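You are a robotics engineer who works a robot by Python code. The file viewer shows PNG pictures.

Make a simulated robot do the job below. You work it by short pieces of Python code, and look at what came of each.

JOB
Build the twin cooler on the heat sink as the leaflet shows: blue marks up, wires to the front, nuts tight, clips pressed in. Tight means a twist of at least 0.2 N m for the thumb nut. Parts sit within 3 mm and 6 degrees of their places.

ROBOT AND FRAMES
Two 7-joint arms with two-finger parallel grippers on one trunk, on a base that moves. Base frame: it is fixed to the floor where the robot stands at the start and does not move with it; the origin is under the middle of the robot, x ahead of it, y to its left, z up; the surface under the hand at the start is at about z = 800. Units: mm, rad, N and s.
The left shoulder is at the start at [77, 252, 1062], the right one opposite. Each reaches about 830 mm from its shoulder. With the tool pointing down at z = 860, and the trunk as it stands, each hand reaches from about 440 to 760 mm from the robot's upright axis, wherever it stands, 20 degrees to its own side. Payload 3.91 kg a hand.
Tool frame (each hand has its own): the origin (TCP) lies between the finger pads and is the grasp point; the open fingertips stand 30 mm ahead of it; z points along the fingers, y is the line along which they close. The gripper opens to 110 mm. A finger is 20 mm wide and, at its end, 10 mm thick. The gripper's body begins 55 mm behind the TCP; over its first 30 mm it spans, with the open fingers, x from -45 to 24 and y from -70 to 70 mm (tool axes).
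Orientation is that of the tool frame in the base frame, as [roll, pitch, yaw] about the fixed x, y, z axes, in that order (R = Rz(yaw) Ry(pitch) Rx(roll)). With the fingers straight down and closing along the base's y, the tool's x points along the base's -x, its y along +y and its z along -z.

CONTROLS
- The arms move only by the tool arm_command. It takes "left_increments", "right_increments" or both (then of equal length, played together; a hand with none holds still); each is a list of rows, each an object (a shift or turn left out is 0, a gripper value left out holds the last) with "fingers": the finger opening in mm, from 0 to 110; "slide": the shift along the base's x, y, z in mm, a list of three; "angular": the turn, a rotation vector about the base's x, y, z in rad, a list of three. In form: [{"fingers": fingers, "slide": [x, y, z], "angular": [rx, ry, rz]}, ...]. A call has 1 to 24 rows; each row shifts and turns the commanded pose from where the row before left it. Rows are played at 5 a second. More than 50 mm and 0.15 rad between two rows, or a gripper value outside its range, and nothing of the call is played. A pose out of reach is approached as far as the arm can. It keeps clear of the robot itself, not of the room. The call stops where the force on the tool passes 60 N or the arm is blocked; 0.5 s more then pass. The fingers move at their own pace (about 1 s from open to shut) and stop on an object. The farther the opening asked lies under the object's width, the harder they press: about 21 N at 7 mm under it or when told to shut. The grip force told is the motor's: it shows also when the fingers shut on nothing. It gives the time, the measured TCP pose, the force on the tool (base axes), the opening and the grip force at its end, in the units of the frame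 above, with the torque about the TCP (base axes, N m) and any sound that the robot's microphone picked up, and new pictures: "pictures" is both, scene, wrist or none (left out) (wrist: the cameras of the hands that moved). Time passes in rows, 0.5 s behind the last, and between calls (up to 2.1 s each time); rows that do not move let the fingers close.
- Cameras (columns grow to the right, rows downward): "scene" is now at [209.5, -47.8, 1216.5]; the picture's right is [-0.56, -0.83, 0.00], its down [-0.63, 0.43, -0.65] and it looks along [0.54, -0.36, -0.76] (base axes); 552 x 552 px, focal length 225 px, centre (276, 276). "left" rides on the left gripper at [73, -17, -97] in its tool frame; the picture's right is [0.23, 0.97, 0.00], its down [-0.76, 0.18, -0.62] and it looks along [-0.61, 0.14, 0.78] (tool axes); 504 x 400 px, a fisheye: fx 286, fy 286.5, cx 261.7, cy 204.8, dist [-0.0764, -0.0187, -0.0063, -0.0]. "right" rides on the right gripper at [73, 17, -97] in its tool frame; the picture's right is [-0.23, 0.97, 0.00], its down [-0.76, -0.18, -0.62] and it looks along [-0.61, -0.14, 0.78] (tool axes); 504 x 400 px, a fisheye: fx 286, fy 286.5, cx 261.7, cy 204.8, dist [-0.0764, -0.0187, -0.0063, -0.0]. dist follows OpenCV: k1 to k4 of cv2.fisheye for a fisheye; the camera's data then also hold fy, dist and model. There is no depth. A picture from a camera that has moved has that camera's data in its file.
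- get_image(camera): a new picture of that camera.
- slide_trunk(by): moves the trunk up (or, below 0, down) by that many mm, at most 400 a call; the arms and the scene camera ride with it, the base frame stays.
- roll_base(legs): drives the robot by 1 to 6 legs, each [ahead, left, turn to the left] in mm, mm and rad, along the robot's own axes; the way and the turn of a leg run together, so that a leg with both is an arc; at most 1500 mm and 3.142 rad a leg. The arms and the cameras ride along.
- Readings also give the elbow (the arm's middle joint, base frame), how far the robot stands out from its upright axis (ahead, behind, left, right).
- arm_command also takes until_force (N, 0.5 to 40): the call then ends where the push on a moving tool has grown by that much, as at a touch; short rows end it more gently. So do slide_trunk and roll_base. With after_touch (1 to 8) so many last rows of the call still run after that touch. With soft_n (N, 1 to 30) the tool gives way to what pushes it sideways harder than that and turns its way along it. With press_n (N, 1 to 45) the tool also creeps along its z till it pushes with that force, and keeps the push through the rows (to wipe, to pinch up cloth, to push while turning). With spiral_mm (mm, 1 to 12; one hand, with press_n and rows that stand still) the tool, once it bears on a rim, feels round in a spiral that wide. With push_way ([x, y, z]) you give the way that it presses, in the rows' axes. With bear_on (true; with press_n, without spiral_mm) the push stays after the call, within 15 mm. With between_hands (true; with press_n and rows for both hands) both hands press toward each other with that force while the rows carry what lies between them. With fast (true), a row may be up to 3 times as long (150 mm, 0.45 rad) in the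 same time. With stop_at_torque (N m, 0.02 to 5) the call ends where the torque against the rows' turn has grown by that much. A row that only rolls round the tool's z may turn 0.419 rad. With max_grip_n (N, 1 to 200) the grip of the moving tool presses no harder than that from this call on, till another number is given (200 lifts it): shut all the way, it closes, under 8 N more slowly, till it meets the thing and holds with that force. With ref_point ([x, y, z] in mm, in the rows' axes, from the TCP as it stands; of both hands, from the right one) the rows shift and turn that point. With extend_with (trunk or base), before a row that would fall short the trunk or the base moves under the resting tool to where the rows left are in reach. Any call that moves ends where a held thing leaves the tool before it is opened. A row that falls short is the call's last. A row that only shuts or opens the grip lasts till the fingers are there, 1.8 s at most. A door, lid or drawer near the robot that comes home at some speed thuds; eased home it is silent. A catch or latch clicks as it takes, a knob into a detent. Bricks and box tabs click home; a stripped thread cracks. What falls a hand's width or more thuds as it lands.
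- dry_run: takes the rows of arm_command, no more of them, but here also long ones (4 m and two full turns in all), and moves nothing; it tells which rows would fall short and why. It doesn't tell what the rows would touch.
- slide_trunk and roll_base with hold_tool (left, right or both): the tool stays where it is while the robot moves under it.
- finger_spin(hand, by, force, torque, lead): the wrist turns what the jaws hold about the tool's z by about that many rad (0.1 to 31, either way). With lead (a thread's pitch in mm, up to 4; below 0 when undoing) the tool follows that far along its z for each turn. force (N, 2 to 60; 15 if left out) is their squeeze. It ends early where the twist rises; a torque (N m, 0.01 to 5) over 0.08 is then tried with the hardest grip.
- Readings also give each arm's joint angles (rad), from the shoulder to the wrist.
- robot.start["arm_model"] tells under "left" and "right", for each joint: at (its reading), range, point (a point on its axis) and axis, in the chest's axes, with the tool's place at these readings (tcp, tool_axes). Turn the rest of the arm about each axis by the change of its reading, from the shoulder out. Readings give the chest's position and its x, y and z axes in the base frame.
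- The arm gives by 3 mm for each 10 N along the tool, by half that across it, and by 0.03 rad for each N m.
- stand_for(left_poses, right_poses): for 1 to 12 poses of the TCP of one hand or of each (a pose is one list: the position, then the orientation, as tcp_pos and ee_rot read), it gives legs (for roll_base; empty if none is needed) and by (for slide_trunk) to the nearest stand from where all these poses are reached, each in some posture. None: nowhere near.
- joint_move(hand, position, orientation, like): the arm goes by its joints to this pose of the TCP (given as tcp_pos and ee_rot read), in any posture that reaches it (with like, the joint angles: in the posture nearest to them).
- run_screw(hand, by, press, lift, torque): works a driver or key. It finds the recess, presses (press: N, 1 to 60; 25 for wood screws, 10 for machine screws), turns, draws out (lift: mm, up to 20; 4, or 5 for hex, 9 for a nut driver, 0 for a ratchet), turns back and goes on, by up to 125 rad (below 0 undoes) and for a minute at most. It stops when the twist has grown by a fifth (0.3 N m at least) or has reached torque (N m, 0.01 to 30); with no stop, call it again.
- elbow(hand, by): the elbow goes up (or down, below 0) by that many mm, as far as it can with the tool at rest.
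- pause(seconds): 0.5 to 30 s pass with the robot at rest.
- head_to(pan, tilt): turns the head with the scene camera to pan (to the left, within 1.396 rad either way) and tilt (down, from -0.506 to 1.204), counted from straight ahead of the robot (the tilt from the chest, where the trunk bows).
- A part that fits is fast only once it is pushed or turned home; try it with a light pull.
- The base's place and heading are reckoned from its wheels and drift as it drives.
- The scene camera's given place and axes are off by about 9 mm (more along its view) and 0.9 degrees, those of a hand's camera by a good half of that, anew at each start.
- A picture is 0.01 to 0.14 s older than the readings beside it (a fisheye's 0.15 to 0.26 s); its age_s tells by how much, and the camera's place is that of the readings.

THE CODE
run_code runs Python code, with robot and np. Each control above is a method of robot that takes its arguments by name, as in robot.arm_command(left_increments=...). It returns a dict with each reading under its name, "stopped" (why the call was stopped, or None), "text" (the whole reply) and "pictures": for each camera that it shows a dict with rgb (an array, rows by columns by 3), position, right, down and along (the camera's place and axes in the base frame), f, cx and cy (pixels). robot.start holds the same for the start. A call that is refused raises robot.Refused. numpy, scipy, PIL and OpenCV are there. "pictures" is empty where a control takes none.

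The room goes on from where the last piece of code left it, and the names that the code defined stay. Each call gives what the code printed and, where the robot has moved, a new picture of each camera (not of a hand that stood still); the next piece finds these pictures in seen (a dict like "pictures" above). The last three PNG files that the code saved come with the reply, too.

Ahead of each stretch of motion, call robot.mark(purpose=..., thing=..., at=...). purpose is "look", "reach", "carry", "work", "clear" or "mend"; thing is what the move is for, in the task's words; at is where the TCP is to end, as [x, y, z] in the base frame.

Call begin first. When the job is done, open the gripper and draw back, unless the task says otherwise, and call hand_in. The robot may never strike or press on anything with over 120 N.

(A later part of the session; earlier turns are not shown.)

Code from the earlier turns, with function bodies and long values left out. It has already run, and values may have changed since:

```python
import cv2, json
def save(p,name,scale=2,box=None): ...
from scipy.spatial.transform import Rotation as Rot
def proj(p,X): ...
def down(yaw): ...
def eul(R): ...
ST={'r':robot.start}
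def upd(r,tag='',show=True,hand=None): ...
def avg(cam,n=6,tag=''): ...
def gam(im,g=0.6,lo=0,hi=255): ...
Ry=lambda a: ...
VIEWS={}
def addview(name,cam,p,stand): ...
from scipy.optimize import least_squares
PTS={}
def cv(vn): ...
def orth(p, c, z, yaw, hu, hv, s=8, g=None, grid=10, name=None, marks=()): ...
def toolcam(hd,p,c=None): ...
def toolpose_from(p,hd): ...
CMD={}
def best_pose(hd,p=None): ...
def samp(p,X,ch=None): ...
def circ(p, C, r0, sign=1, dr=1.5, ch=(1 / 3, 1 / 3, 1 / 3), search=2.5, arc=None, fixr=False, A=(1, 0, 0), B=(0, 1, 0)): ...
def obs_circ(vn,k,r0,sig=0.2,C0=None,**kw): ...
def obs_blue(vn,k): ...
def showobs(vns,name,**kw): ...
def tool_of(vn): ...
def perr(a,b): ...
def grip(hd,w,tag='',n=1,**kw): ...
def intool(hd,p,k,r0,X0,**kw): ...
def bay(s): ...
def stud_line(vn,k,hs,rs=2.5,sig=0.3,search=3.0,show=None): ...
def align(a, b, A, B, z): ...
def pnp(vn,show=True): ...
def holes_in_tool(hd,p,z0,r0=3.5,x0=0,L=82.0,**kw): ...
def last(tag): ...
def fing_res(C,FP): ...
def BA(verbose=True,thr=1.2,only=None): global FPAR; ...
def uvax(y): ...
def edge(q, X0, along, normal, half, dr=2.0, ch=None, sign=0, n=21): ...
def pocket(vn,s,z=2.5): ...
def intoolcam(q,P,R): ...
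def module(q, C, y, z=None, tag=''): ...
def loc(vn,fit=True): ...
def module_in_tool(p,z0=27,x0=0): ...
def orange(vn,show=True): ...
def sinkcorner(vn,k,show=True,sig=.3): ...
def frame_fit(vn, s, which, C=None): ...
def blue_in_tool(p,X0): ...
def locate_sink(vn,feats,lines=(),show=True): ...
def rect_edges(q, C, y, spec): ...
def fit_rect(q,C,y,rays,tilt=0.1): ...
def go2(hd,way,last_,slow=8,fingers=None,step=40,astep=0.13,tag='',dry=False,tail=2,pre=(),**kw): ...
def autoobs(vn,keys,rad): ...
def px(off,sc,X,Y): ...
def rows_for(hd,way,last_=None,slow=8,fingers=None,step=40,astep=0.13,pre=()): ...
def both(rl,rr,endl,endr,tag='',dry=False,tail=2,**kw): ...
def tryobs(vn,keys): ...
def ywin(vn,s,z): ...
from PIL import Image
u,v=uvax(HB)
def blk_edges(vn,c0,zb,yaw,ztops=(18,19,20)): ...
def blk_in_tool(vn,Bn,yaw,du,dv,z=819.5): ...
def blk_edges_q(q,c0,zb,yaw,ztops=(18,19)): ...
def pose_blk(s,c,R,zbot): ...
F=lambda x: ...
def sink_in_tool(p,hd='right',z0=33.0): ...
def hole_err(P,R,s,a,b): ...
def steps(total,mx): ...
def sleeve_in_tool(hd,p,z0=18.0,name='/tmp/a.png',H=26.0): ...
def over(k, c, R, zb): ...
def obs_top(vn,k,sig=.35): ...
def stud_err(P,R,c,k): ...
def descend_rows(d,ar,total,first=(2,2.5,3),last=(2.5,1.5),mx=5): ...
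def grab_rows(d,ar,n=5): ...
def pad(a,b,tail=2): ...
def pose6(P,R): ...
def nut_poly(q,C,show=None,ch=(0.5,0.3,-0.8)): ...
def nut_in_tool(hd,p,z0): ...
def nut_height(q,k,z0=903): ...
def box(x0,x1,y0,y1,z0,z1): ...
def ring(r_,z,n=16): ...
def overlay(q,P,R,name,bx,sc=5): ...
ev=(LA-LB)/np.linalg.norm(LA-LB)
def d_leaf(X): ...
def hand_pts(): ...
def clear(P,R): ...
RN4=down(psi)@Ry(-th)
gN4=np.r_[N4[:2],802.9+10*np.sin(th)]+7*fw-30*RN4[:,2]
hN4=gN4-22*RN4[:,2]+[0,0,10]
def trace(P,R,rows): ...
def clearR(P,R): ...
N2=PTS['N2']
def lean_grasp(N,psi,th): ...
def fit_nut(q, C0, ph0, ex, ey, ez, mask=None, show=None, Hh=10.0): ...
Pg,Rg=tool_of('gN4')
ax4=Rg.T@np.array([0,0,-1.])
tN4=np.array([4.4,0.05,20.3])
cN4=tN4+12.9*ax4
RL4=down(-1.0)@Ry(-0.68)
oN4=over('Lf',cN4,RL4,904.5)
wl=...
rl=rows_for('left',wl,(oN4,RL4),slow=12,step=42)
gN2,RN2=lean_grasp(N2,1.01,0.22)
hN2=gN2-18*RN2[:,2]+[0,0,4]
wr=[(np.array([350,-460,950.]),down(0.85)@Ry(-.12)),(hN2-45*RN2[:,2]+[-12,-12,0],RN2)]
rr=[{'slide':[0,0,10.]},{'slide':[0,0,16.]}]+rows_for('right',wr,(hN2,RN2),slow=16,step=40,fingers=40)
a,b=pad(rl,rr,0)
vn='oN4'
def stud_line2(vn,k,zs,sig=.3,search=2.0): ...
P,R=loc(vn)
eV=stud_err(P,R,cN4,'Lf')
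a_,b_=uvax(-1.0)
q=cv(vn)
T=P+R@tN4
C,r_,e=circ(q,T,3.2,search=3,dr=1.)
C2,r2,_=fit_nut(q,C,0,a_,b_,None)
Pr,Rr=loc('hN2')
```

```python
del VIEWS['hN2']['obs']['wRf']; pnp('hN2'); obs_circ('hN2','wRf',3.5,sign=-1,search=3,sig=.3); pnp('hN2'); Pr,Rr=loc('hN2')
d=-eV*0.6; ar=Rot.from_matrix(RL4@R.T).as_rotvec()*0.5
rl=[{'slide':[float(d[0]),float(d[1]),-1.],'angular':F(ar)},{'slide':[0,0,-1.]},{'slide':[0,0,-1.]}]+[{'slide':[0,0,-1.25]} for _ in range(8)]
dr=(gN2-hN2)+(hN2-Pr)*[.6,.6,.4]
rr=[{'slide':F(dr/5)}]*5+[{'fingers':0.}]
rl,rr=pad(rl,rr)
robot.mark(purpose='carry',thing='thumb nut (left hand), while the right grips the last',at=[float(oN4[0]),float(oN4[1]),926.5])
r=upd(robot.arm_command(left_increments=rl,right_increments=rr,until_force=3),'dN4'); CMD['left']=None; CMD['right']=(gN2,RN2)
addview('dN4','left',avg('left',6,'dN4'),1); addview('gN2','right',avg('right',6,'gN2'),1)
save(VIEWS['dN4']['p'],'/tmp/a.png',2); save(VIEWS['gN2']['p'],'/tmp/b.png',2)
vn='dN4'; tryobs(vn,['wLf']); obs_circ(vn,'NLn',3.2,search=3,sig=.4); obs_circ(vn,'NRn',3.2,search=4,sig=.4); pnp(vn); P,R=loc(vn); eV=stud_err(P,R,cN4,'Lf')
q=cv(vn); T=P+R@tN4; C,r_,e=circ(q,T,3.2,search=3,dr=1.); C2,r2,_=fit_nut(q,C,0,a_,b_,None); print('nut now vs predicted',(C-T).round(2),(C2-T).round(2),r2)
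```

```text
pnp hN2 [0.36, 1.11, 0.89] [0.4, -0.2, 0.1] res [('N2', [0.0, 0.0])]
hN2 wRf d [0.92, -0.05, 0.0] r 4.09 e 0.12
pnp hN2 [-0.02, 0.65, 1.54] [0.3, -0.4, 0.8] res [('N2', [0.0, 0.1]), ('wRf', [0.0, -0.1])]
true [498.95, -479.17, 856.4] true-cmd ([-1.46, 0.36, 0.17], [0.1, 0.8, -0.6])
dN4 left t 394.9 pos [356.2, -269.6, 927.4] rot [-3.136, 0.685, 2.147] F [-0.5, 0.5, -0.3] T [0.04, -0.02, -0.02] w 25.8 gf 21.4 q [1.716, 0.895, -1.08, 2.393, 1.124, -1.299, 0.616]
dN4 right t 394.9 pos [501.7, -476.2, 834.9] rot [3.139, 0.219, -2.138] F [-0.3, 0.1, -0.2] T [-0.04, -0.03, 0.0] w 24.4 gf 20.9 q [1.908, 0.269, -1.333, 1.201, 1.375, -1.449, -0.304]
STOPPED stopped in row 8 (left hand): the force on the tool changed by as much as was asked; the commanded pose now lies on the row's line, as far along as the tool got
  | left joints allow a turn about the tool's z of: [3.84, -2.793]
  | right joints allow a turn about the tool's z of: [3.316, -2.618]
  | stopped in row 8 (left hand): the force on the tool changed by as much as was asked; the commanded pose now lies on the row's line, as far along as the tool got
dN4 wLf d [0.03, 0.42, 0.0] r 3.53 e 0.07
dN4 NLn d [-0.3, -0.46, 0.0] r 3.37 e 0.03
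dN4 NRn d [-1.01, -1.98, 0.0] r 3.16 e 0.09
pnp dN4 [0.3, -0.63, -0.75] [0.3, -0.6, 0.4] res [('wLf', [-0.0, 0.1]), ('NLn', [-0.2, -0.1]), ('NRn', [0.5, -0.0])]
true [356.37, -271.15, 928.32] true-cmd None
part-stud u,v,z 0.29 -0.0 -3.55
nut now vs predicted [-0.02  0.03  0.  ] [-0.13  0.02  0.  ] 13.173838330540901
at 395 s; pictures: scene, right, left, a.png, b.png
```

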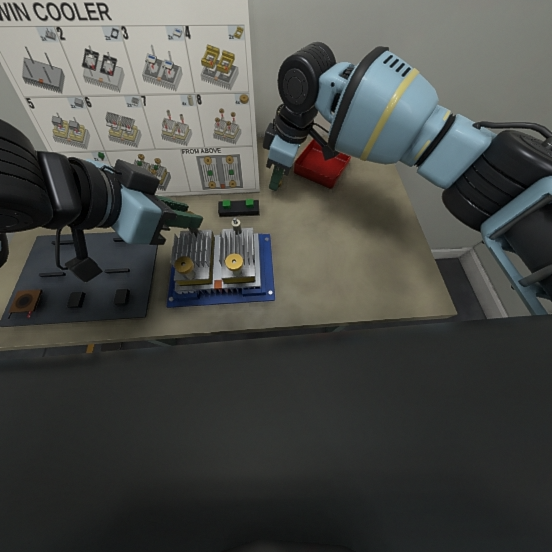

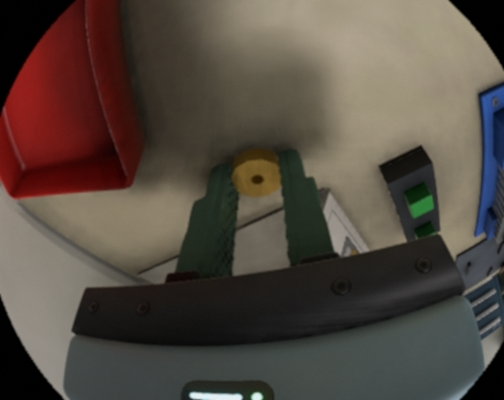

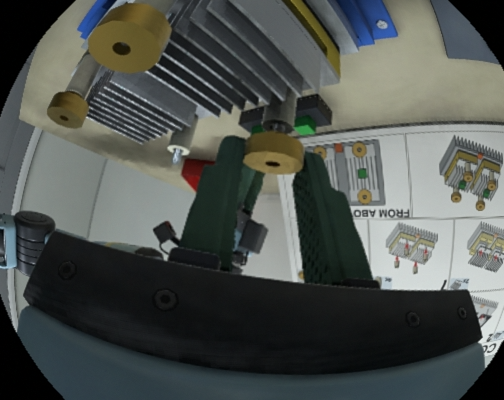

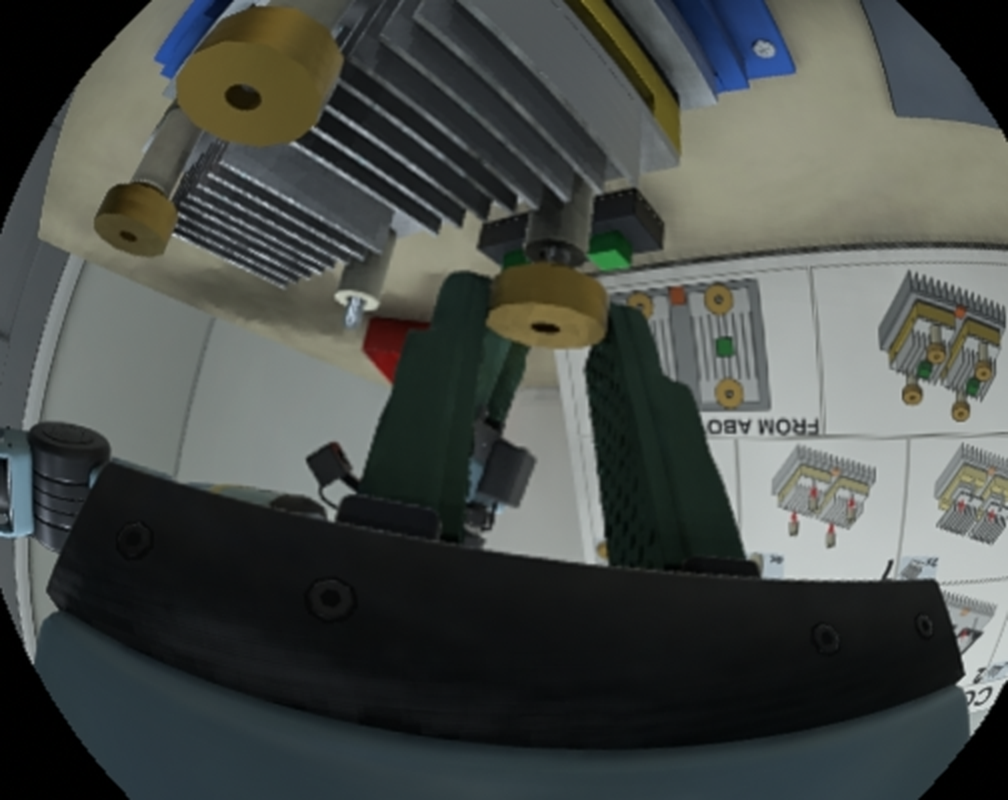

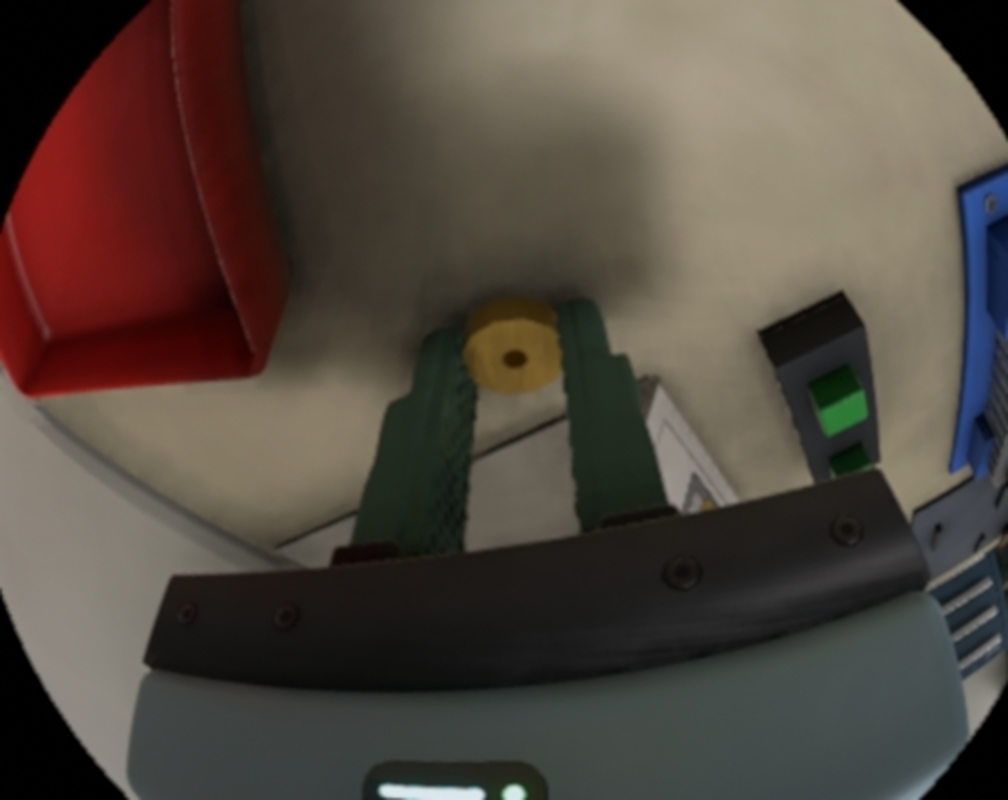

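```python
RS4=down(-1.0); sP=np.r_[PTS['tLf'][:2],927.6]
P1=P+np.r_[-0.25*u[:2],-2.0]; CMD['left']=(P1,R)
rl=[{'slide':F(np.r_[-0.25*u[:2],-1.0])},{'slide':[0,0,-1.0]},{'fingers':38.}]+rows_for('left',[(sP,RS4)],astep=.12)+[{},{},{}]
t=robot.dry_run(left_increments=rl)['text']; print(len(rl),t)
if t.startswith('every row'):
    robot.mark(purpose='reach',thing='thumb nut',at=F(sP))
    r=upd(robot.arm_command(left_increments=rl),'uN4',hand='left'); CMD['left']=(sP,RS4)
    addview('uN4','left',avg('left',6,'uN4'),1); save(VIEWS['uN4']['p'],'/tmp/a.png',2)
    vn='uN4'; tryobs(vn,['wLf','wLn']); obs_circ(vn,'NLn',3.2,search=3,sig=.4); obs_circ(vn,'NRn',3.2,search=4,sig=.4); obs_top(vn,'Rf'); pnp(vn); P,R=loc(vn); nut_height(cv(vn),'Lf',907.5); nut_in_tool('left',VIEWS[vn]['p'],20.1)
```

```text
13 every row is in reach
uN4 left t 397.8 pos [361.3, -280.1, 928.3] rot [3.137, -0.001, 2.141] F [0.4, 0.6, 0.6] T [0.01, 0.01, 0.0] w 37.9 gf 0.1 q [2.066, 0.557, -1.328, 1.972, 1.597, -1.787, 0.599]
  | left joints allow a turn about the tool's z of: [3.491, -2.269]
uN4 wLf d [2.02, -0.23, 0.0] r 3.64 e 0.12
uN4 wLn out
uN4 NLn d [1.65, 0.18, 0.0] r 3.33 e 0.04
uN4 NRn d [1.28, 0.26, 0.0] r 3.25 e 0.06
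uN4 top Rf [-1.17  0.48  0.  ] 1.25 0.13
pnp uN4 [-1.17, 0.18, 0.39] [-0.8, 1.9, 3.6] res [('wLf', [-0.5, -0.4]), ('NLn', [-0.5, -0.2]), ('NRn', [0.1, -0.4]), ('tRf', [2.5, 2.1])]
true [361.14, -280.44, 928.43] true-cmd ([0.01, -1.38, 0.83], [3.6, -4.1, 0.0])
nut top z 908.74 lateral 0.41 r 3.27
nut bore [ 1.03  1.08 20.1 ] 3.25 0.06
 far/near flats [-0.21  0.12] [0.18 0.11]
at 398 s; pictures: scene, left, a.png
```

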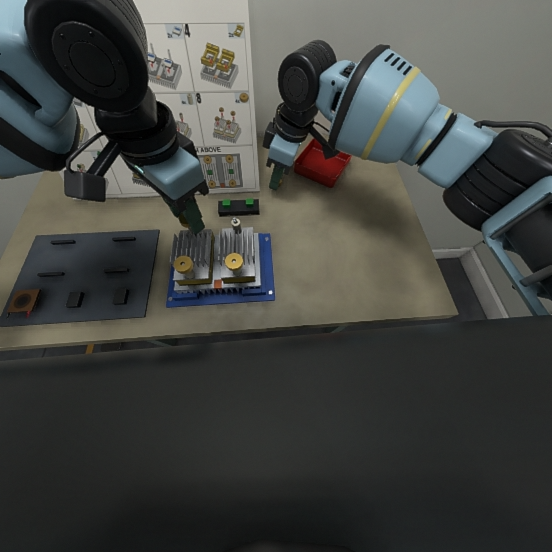

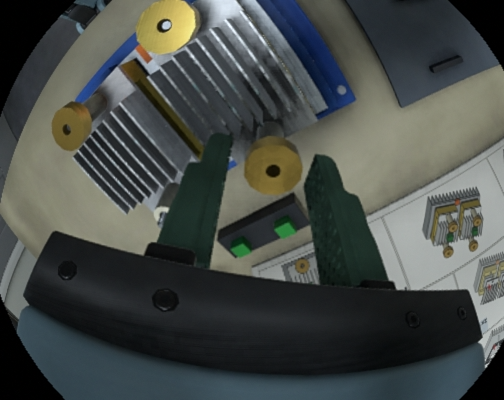

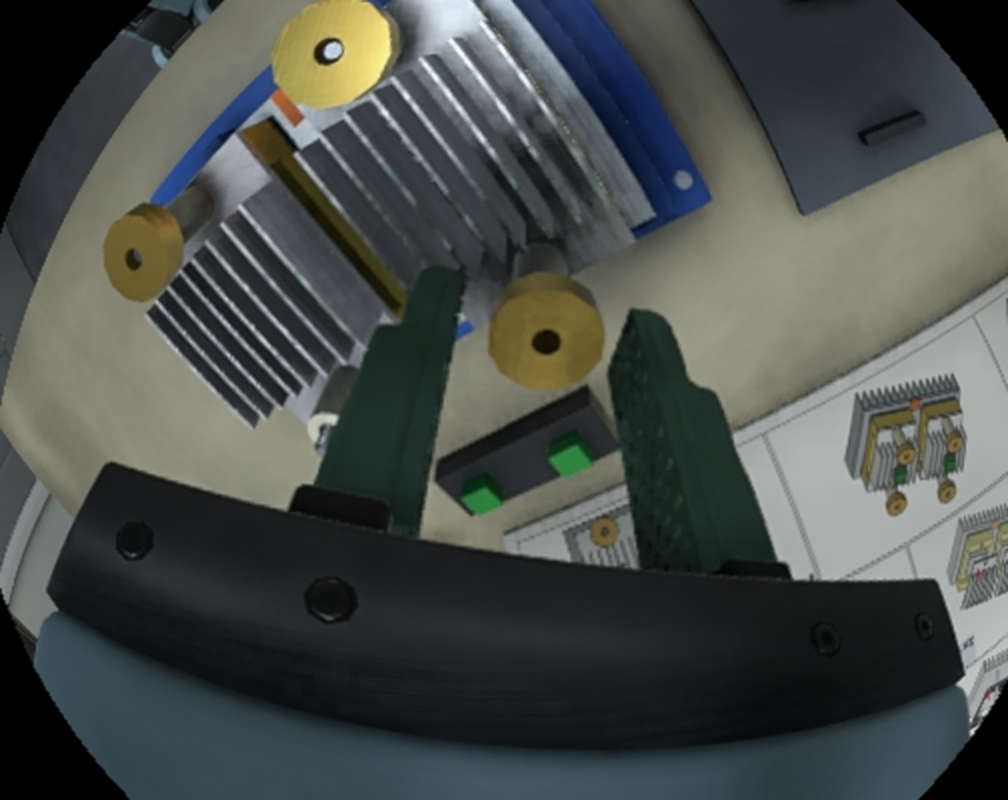

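```python
robot.mark(purpose='work',thing='thumb nut',at=[361.1,-279.1,923.5])
for i in range(2):
    r=robot.finger_spin(hand='left',by=31 if i==0 else 14,force=15,torque=0.3,lead=1.0); upd(r,'sN4',hand='left'); CMD['left']=None
    if r['stopped']: break
addview('sN4','left',avg('left',6,'sN4'),1); save(VIEWS['sN4']['p'],'/tmp/a.png',2)
```

```text
sN4 left t 463.8 pos [361.4, -278.5, 926.0] rot [-3.137, -0.011, -1.014] F [0.3, 0.2, -0.2] T [-0.01, 0.02, -0.02] w 41.2 gf 0.0 q [1.866, 0.506, -1.096, 1.984, 1.473, -1.965, -2.564]
  | fingers rolled: 21.991
  | strokes: 8
sN4 left t 520.5 pos [360.0, -279.5, 923.5] rot [3.128, 0.005, 1.246] F [-0.2, -0.1, 0.1] T [0.03, 0.01, 0.0] w 40.3 gf 0.1 q [1.819, 0.487, -1.045, 1.984, 1.44, -2.009, -0.312]
STOPPED the twist at the wrist rose to the torque asked for
  | fingers rolled: 10.297
  | strokes: 6
  | stopped: the twist at the wrist rose to the torque asked for
at 521 s; pictures: scene, left, a.png
```

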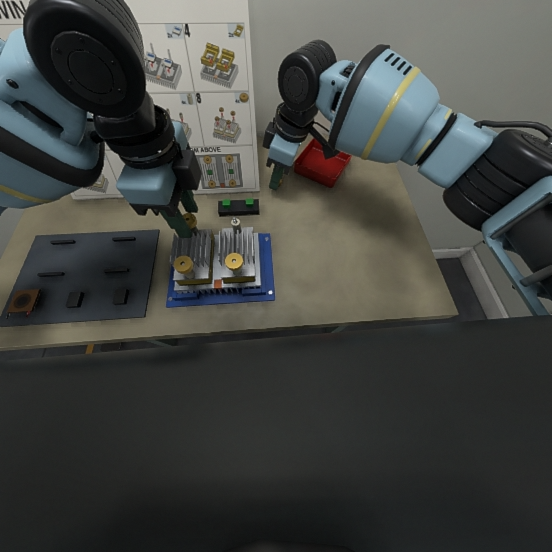

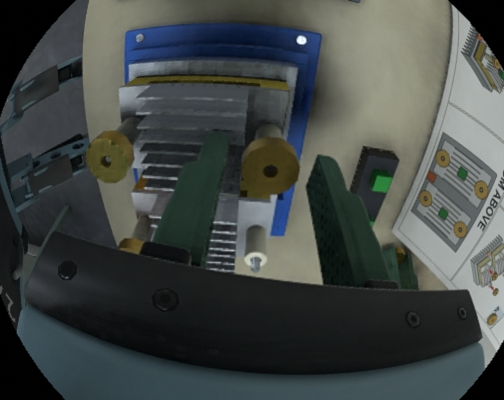

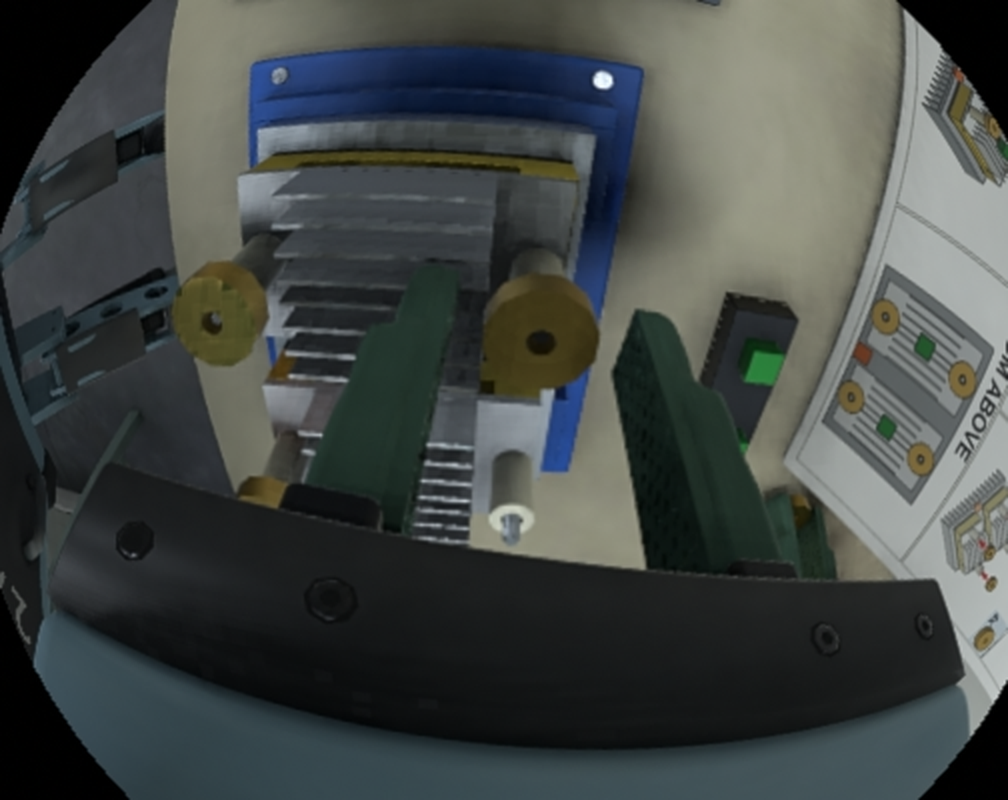

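```python
vn='sN4'; tryobs(vn,['wLf','wLn']); pnp(vn,False); sinkcorner(vn,'cLf',True); stud_line2(vn,'Rf',[894,897]); obs_circ(vn,'NLn',3.2,search=3,sig=.4); pnp(vn); P,R=loc(vn)
nut_height(cv(vn),'Lf'); nut_height(cv(vn),'Ln')
print('same view as for the first nut:'); nut_in_tool('left',VIEWS['sN4']['p'],20.1); nut_in_tool('left',VIEWS['sN1b']['p'],20.1)
obs_circ('gN2','wRf',3.5,sign=-1,search=3,sig=.3); pnp('gN2'); Pg,Rg=loc('gN2'); q=cv('gN2'); a_,b_=uvax(1.01)
for z in (812.5,813.5,814.5):
    C,r_,e=circ(q,np.r_[N2[:2],z],3.1,sign=1,search=4,dr=1.0); C2,r2,pk=fit_nut(q,C,0,a_,b_,None)
    print(z,'bore',((C-N2)@a_).round(2),((C-N2)@b_).round(2),round(r_,2),'outline',((C2-N2)@a_).round(2),((C2-N2)@b_).round(2),round(r2,2),'tool',(Rg.T@(C-Pg)).round(2))
tc=toolcam('right',VIEWS['oN3']['p']); print(fit_nut(tc,[0.6,0.2,20.3],0,np.eye(3)[0],np.eye(3)[1],None)[:2])
```

```text
sN4 wLf d [1.2, -0.65, 0.0] r 3.47 e 0.07
sN4 wLn d [0.85, -0.24, 0.0] r 3.38 e 0.06
sN4 cLf [0.6, 0.09, 0.0]
sN4 Rf [(0.31, 5.77), (0.57, 6.24)]
sN4 NLn d [0.09, 0.46, 0.0] r 3.2 e 0.05
pnp sN4 [-0.91, 0.23, -0.45] [0.7, 1.2, 2.1] res [('wLf', [-0.0, -0.2]), ('wLn', [0.2, -0.1]), ('cLf', [-1.0, 0.1]), ('NLn', [-0.1, 0.3])]
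true [361.0, -279.14, 923.96] true-cmd None
nut top z 903.31 lateral 0.18 r 3.29
nut top z 903.33 lateral 0.08 r 3.25
same view as for the first nut:
nut bore [ 0.6  -0.05 20.1 ] 3.26 0.05
 far/near flats [-1.04 -0.13] [0.02 0.06]
nut bore [-0.6   0.05 20.1 ] 3.28 0.04
 far/near flats [-0.   -0.04] [ 0.1 -0.1]
gN2 wRf d [1.61, 0.08, 0.0] r 4.01 e 0.12
pnp gN2 [-1.2, -0.41, 0.25] [-0.0, 0.3, 0.4] res [('wRf', [0.1, -0.1])]
true [502.35, -476.7, 834.58] true-cmd ([-0.15, -0.49, -0.07], [-1.3, 4.3, -1.4])
812.5 bore 0.73 -0.16 3.07 outline 0.6 -0.16 13.35 tool [ 0.16 -0.09 22.58]
813.5 bore -0.3 0.02 3.01 outline -0.38 0.03 13.22 tool [ 0.95  0.1  21.38]
814.5 bore -1.25 0.23 3.0 outline -1.34 0.22 13.09 tool [ 1.66  0.3  20.2 ]
(array([ 0.671,  0.243, 20.3  ]), np.float64(13.034102015197353))
at 521 s; pictures: none, as the robot has not moved
```

```python
tN2=np.array([1.1,0.15,21.1]); ax2=Rg.T@np.array([0,0,-1.]); cN2=tN2+12.9*ax2
fl=[nut_poly(cv(v_),PTS['NLn'])[0]%(np.pi/6) for v_ in ['uN4','oN4','sN4']]; print(fl)
f0=np.median(fl); yc=f0+np.round((-1.8-f0)/(np.pi/6))*np.pi/6; print(yc)
RC=down(yc); cP=np.r_[PTS['tLn'][:2],923.8]; CMD['left']=(P+[0,0,17],R)
rl=[{'slide':[0,0,7.]},{'slide':[0,0,10.]}]+rows_for('left',[((P+cP)/2+[0,0,21],RC),(cP+[0,0,17],RC)],(cP,RC),slow=6,step=25)
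wN2=np.array([400,-520,950.]); RL2=down(1.3)@Ry(-0.22)
rr=rows_for('right',[(gN2+[0,0,6],RN2),(hN2,RN2),(hN2-45*RN2[:,2]+[-12,-12,0],RN2),(wN2,RL2)],step=24)
print([round(float(clearR(*x)[0])) for x in trace(gN2,RN2,rr)])
a,b=pad(rl,rr,0); print(len(rl),len(rr),robot.dry_run(left_increments=a,right_increments=b)['text'])
```

```text
n 12 amp 0.15 r 13.28 off [0.28 0.01] flat normal at 0.331 [np.float64(0.09), np.float64(0.08), np.float64(0.15), np.float64(0.09), np.float64(0.05), np.float64(0.06)]
n 16 amp 0.26 r 14.22 off [-0.51  0.9 ] flat normal at 0.362 [np.float64(0.19), np.float64(0.09), np.float64(0.22), np.float64(0.23), np.float64(0.26), np.float64(0.18)]
n 12 amp 0.16 r 13.23 off [0.09 0.27] flat normal at 0.383 [np.float64(0.11), np.float64(0.15), np.float64(0.16), np.float64(0.08), np.float64(0.13), np.float64(0.05)]
[np.float64(0.3311970646152167), np.float64(0.3621908130754272), np.float64(0.3828443829410097)]
-1.732204289317768
[20, 31, 45, 59, 73, 85, 100, 117, 126]
10 9 every row is in reach
at 521 s; pictures: scene
```

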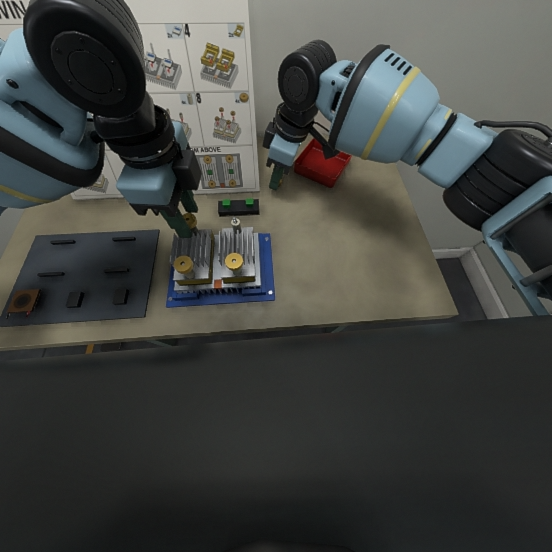

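```python
CMD['left']=(P+[0,0,19],R); PTS.pop('N2',None); PTS['NLf']=np.r_[PTS['tLf'][:2],903.4]
rl=[{'slide':[0,0,8.]},{'slide':[0,0,11.]}]+rows_for('left',[((P+cP)/2+[0,0,23],RC),(cP+[0,0,19],RC)],(cP,RC),slow=6.5,step=25)
robot.mark(purpose='reach',thing='front left thumb nut, to try it again',at=F(cP))
r=both(rl,rr,(cP,RC),(wN2,RL2),tag='cN1',tail=2)
addview('cN1','left',avg('left',6,'cN1'),1); addview('wN2','right',avg('right',6,'wN2'),1)
nut_in_tool('left',VIEWS['cN1']['p'],20.4); save(VIEWS['cN1']['p'],'/tmp/a.png',2)
```

```text
cN1 left t 523.0 pos [283.4, -261.9, 925.1] rot [-3.14, 0.001, 1.411] F [0.4, -0.1, -0.2] T [0.0, 0.03, -0.01] w 40.3 gf 0.0 q [2.119, 0.618, -1.388, 2.258, 1.677, -1.712, 0.106]
cN1 right t 523.0 pos [399.9, -518.9, 948.0] rot [3.137, 0.216, -1.846] F [-0.3, 0.1, -0.8] T [-0.02, 0.01, -0.01] w 24.4 gf 21.2 q [2.018, 0.553, -1.211, 1.679, 1.592, -1.679, -0.368]
  | left joints allow a turn about the tool's z of: [3.142, -2.967]
  | right joints allow a turn about the tool's z of: [3.316, -2.618]
left err ([2.57, 0.7, 1.3], [-0.7, 1.7, 1.6])
right err ([-0.1, 1.1, -2.0], [-2.6, 5.4, -3.4])
nut bore [ 0.08 -0.57 20.4 ] 3.23 0.07
 far/near flats [-0.21 -0.04] [ 0.03 -0.04]
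at 523 s; pictures: scene, right, left, a.png
```

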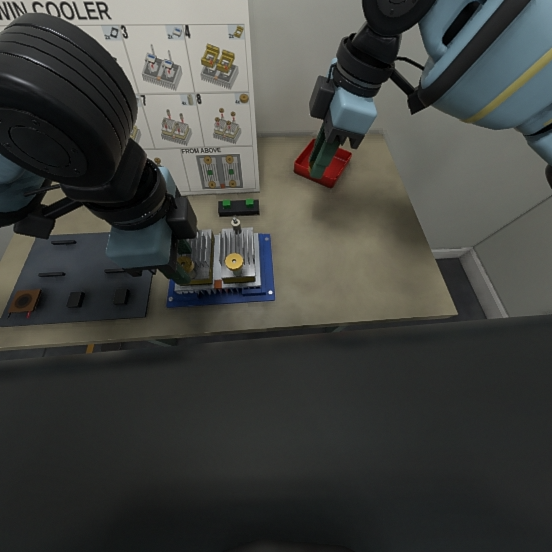

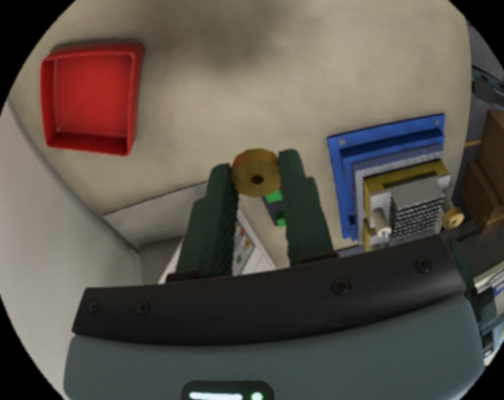

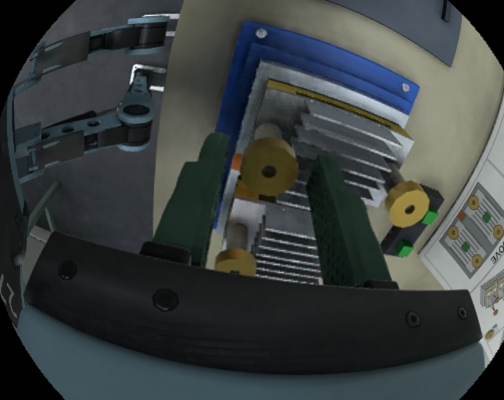

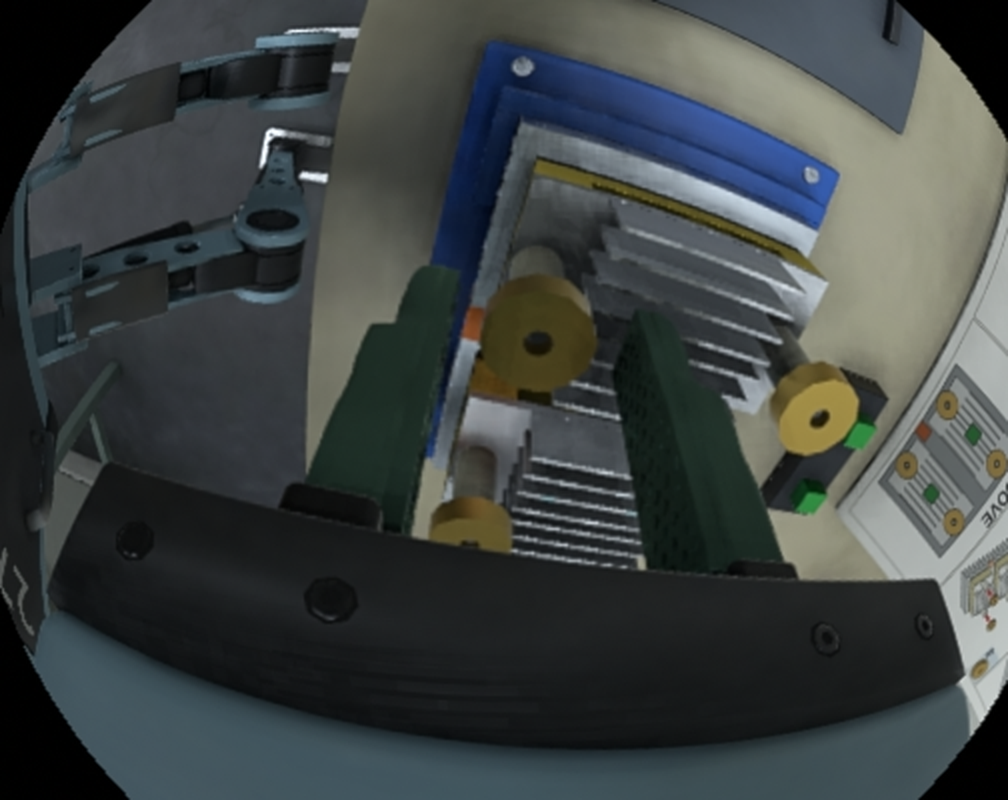

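```python
robot.mark(purpose='work',thing='thumb nut',at=F(cP))
r=upd(robot.arm_command(left_increments=[{'fingers':0.}]),'cN1a',hand='left'); y0=r['left_ee_rot'][2]
r=upd(robot.arm_command(left_increments=[{'angular':[0,0,-0.012]} for _ in range(18)],stop_at_torque=0.25),'cN1b',hand='left'); CMD['left']=None
print('turned',r['left_ee_rot'][2]-y0)
addview('cN1b','left',avg('left',6,'cN1b'),1)
for v_ in ['cN1','cN1b']:
    tryobs(v_,['wLf','wLn']); obs_circ(v_,'NLf',3.2,search=3,sig=.4); obs_circ(v_,'NLn',3.2,search=3,sig=.3); pnp(v_); nut_poly(cv(v_),PTS['NLn']); print(eul(tool_of(v_)[1]))
```

```text
cN1a left t 523.6 pos [283.0, -262.0, 925.1] rot [-3.14, 0.001, 1.41] F [-1.2, 0.3, -0.8] T [-0.01, 0.02, 0.01] w 25.8 gf 20.8 q [2.117, 0.618, -1.388, 2.258, 1.677, -1.712, 0.106]
  | left joints allow a turn about the tool's z of: [3.142, -2.967]
cN1b left t 527.9 pos [283.0, -262.0, 925.1] rot [-3.139, 0.0, 1.196] F [0.4, -0.2, -0.1] T [0.02, -0.02, 0.07] w 25.4 gf 20.9 q [2.107, 0.616, -1.375, 2.258, 1.674, -1.723, -0.106]
  | left joints allow a turn about the tool's z of: [2.793, -3.142]
turned -0.21399999999999997
cN1 wLf d [0.07, -0.64, 0.0] r 3.36 e 0.08
cN1 wLn d [-0.27, -0.78, 0.0] r 3.6 e 0.08
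cN1 NLf d [0.97, -0.87, 0.0] r 3.23 e 0.05
cN1 NLn d [0.27, -0.74, 0.0] r 3.26 e 0.07
pnp cN1 [-0.25, 0.36, -0.48] [1.1, -1.2, -0.9] res [('wLf', [0.2, -0.0]), ('wLn', [0.4, -0.2]), ('NLf', [-0.5, -0.2]), ('NLn', [-0.2, 0.1])]
n 18 amp 0.18 r 14.51 off [-1.14  0.68] flat normal at 0.311 [np.float64(0.15), np.float64(0.12), np.float64(0.07), np.float64(0.11), np.float64(0.17), np.float64(0.18)]
[-3.141 -0.     1.409]
cN1b wLf d [2.34, -0.54, 0.0] r 3.48 e 0.07
cN1b wLn d [1.88, 0.39, 0.0] r 3.8 e 0.13
cN1b NLf d [2.7, -0.52, 0.0] r 3.25 e 0.03
cN1b NLn d [2.29, 0.16, 0.0] r 3.25 e 0.05
pnp cN1b [-2.27, -0.31, -0.44] [0.5, -0.1, 1.1] res [('wLf', [0.1, -0.6]), ('wLn', [0.5, 0.2]), ('NLf', [-0.2, -0.5]), ('NLn', [-0.2, 0.4])]
n 10 amp 0.37 r 13.39 off [ 0.17 -0.  ] flat normal at 0.071 [np.float64(0.3), np.float64(0.37), np.float64(0.23), np.float64(0.13), np.float64(0.12), np.float64(0.19)]
[-3.139  0.001  1.194]
at 528 s; pictures: scene, left
```

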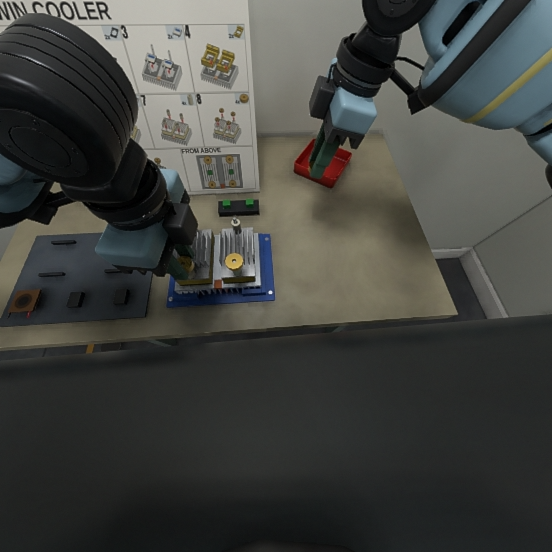

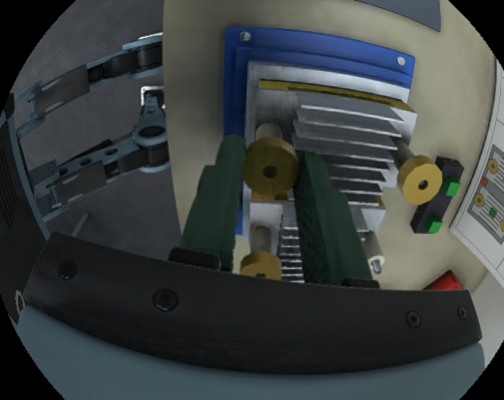

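```python
ims=[]
for v_ in ['sN1b','uN4','sN4','cN1','cN1b']:
    q=cv(v_); im=orth(q,PTS['NLn'],903.4,0,17,17,11,grid=0); im=np.ascontiguousarray(gam(im,0.8,np.percentile(im,2),np.percentile(im,92)))
    for k in range(12):
        a=0.35+np.pi/12+k*np.pi/6; cv2.circle(im,(int((17-15*np.sin(a))*11),int((17-15*np.cos(a))*11)),2,(255,0,0),-1)
    ims.append(im)
Image.fromarray(np.hstack(ims)).save('/tmp/a.png')
def nut_phase(q,C):
    th=np.radians(np.arange(0,360,2.)); D=np.c_[np.cos(th),np.sin(th),0*th]; rr_=np.arange(12.2,14.4,.03)
    G=samp(q,C+D[:,None,:]*rr_[None,:,None]); G=cv2.GaussianBlur(G,(15,1),3); dG=np.linalg.norm(np.gradient(G,axis=1),axis=2); pk=[];W=[]
    for g in dG: w=np.clip(g-0.7*g.max(),1e-9,None); pk.append((w*rr_).sum()/w.sum()); W.append(g.max() if 5<g.argmax()<len(g)-6 else 0)
    pk=np.array(pk); W=np.clip(np.array(W)/np.median(W),0,1); M=np.c_[np.ones(len(th)),np.cos(th),np.sin(th),np.cos(2*th),np.sin(2*th),np.cos(12*th),np.sin(12*th)]
    x=least_squares(lambda x:(M@x-pk)*W,[13.3,0,0,0,0,0,0],loss='cauchy',f_scale=.15).x
    return round(float((np.arctan2(x[6],x[5])+np.pi)/12%(np.pi/6)),3),round(float(np.hypot(x[5],x[6])),2)
for v_ in ['sN1b','uN4','sN4','cN1','cN1b']:
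    q=cv(v_); C=circ(q,PTS['NLn'],3.2,search=2,dr=1.)[0]; print(v_,nut_phase(q,C))
```

```text
sN1b (0.385, 0.16)
uN4 (0.333, 0.17)
sN4 (0.357, 0.14)
cN1 (0.329, 0.12)
cN1b (0.313, 0.12)
at 528 s; pictures: a.png
```

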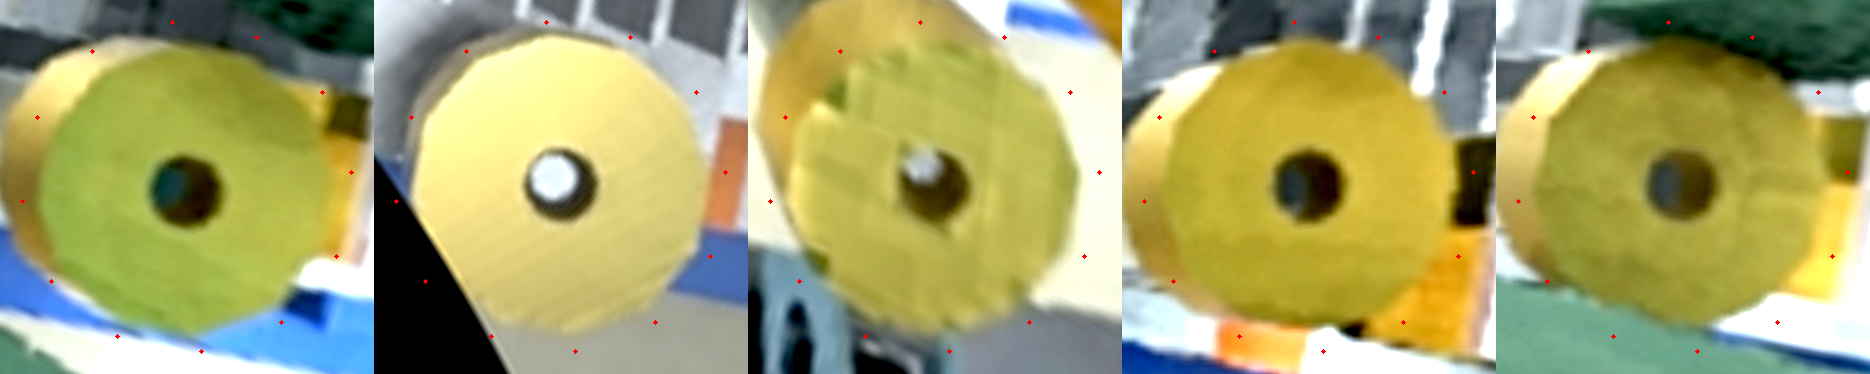

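```python
addview('cN1c','left',avg('left',24,'cN1c'),1); VIEWS['cN1c']['obs']=dict(VIEWS['cN1b']['obs']); pnp('cN1c',False)
ims=[];ims2=[]
for v_ in ['sN1b','uN4','cN1','cN1c']:
    q=cv(v_); C=circ(q,PTS['NLn'],3.2,search=2,dr=1.)[0]
    us=np.arange(16,-16,-.075); U,V=np.meshgrid(us,us,indexing='ij'); X=np.stack([C[0]+U,C[1]+V,np.full_like(U,C[2])],-1); uv=proj(q,X).astype(np.float32)
    im=cv2.remap(q['f32'],uv[...,0],uv[...,1],cv2.INTER_CUBIC); g=im[...,:2].mean(2); m=(np.hypot(U,V)<12)&(np.hypot(U,V)>4.2)
    hp=g-cv2.GaussianBlur(g*m,(0,0),14)/np.maximum(cv2.GaussianBlur(m*1.,(0,0),14),1e-3); s=hp[m].std()
    ims.append(np.clip(128+hp*m/s*45,0,255).astype(np.uint8))
    e=np.sqrt((cv2.Sobel(im,cv2.CV_32F,1,0)**2+cv2.Sobel(im,cv2.CV_32F,0,1)**2).sum(2)); ims2.append(np.clip(e/np.percentile(e,85)*200,0,255).astype(np.uint8))
Image.fromarray(np.vstack([np.hstack(ims),np.hstack(ims2)])).save('/tmp/a.png')
```

```text
at 528 s; pictures: a.png
```

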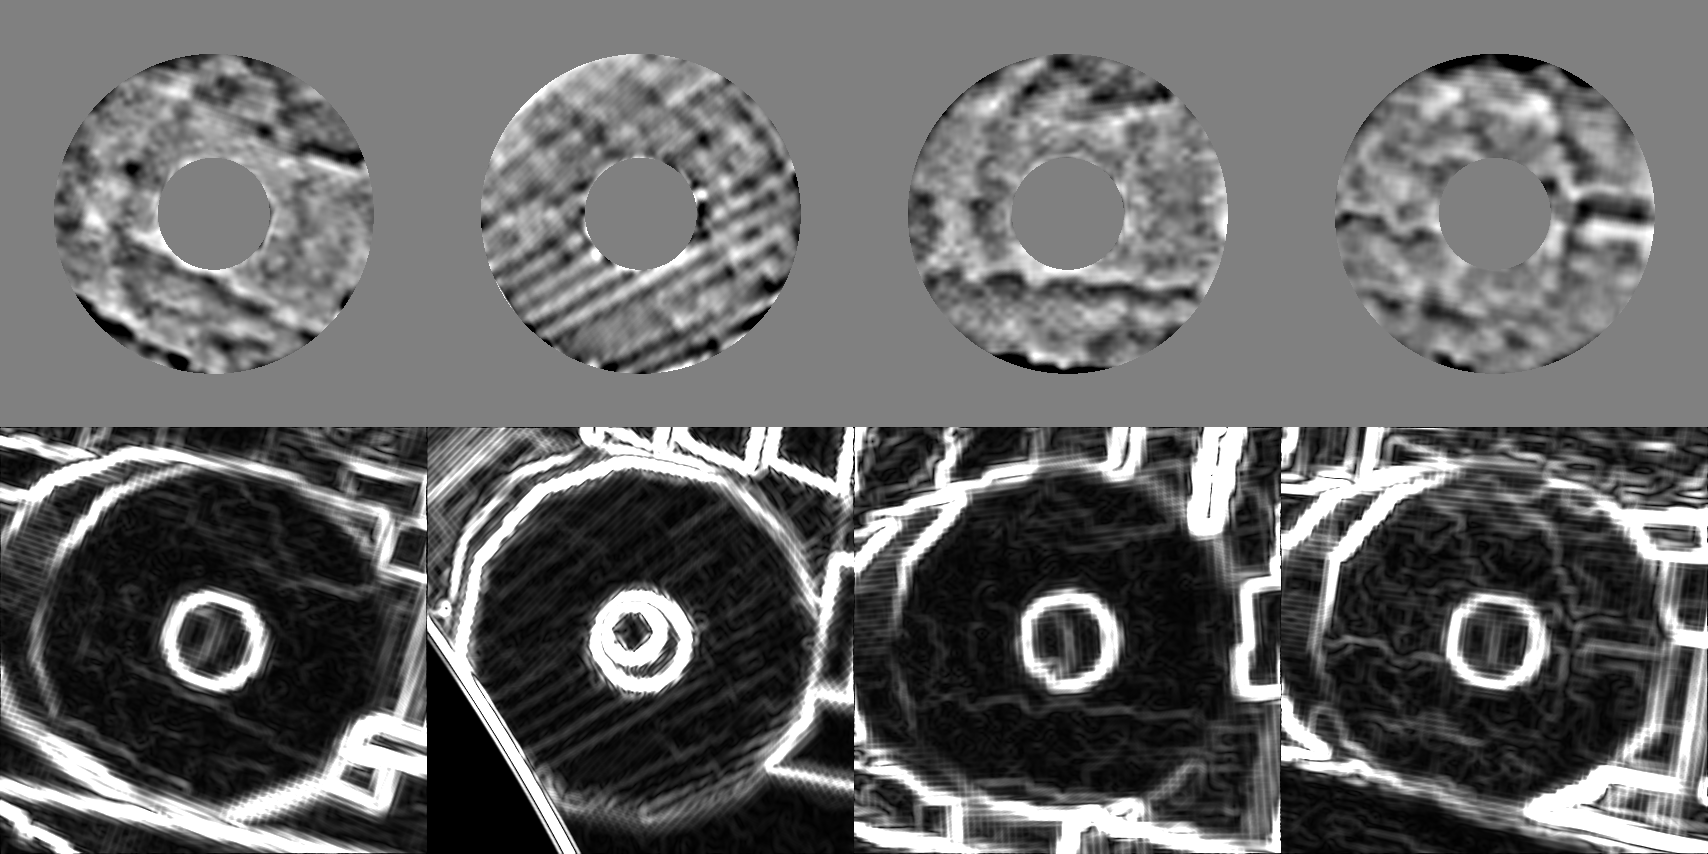

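```python
y0=ST['r']['left_ee_rot'][2]
r=upd(robot.arm_command(left_increments=[{'angular':[0,0,-0.06]} for _ in range(10)],stop_at_torque=0.2),'cN1d',hand='left'); CMD['left']=None
print('turned',r['left_ee_rot'][2]-y0); print(r['text'][-400:])
addview('cN1d','left',avg('left',16,'cN1d'),1); v_='cN1d'
tryobs(v_,['wLf','wLn']); obs_circ(v_,'NLf',3.2,search=4,sig=.4); obs_circ(v_,'NLn',3.2,search=3,sig=.3); pnp(v_)
def edge_img(vs,k,name='/tmp/a.png'):
    ims=[];ims2=[]
    for v_ in vs:
        q=cv(v_); C=circ(q,PTS[k],3.2,search=2,dr=1.)[0]; print(v_,nut_phase(q,C))
        us=np.arange(16,-16,-.075); U,V=np.meshgrid(us,us,indexing='ij'); X=np.stack([C[0]+U,C[1]+V,np.full_like(U,C[2])],-1); uv=proj(q,X).astype(np.float32)
        im=cv2.remap(q['f32'],uv[...,0],uv[...,1],cv2.INTER_CUBIC); ims.append(gam(im,.8,np.percentile(im,2),np.percentile(im,92)))
        e=np.sqrt((cv2.Sobel(im,cv2.CV_32F,1,0)**2+cv2.Sobel(im,cv2.CV_32F,0,1)**2).sum(2)); ims2.append(np.repeat(np.clip(e/np.percentile(e,85)*200,0,255).astype(np.uint8)[...,None],3,2))
    Image.fromarray(np.vstack([np.hstack(ims),np.hstack(ims2)])).save(name)
edge_img(['cN1','cN1c','cN1d'],'NLn')
```

```text
cN1d left t 529.4 pos [283.1, -262.0, 925.0] rot [-3.139, -0.001, 0.972] F [1.5, 0.6, 0.5] T [-0.02, 0.07, -0.14] w 24.1 gf 21.4 q [2.093, 0.613, -1.363, 2.258, 1.67, -1.735, -0.328]
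STOPPED stopped in row 6 (left hand): the torque grew by the amount asked; the commanded pose is now the measured one
  | left joints allow a turn about the tool's z of: [2.618, -3.316]
  | stopped in row 6 (left hand): the torque grew by the amount asked; the commanded pose is now the measured one
turned -0.22399999999999998
k travel left (down, up): [-329.0, 186.0]
robot x, y, heading: [-102.5, -308.2, -0.187]
stands out: [593.0, 311.0, 487.0, 478.0]
chest position: [-45.8, -316.8, 1075.6]
chest axes: [[0.8323, -0.1605, -0.5305], [0.1893, 0.9819, 0.0], [0.5209, -0.1004, 0.8477]]
head pan, tilt: [-0.101, 1.14]
stopped in row 6 (left hand): the torque grew by the amount asked; the commanded pose is now the measured one
cN1d wLf d [2.02, 0.25, 0.0] r 3.41 e 0.07
cN1d wLn d [1.91, 0.27, 0.0] r 3.57 e 0.09
cN1d NLf d [2.81, 0.26, 0.0] r 3.23 e 0.03
cN1d NLn d [2.38, 0.22, 0.0] r 3.26 e 0.05
pnp cN1d [-2.41, -0.38, -0.2] [0.3, -1.1, -1.0] res [('wLf', [0.2, -0.2]), ('wLn', [0.3, -0.1]), ('NLf', [-0.6, 0.1]), ('NLn', [-0.1, 0.1])]
cN1 (0.329, 0.12)
cN1c (0.306, 0.13)
cN1d (0.342, 0.17)
at 529 s; pictures: scene, left, a.png
```

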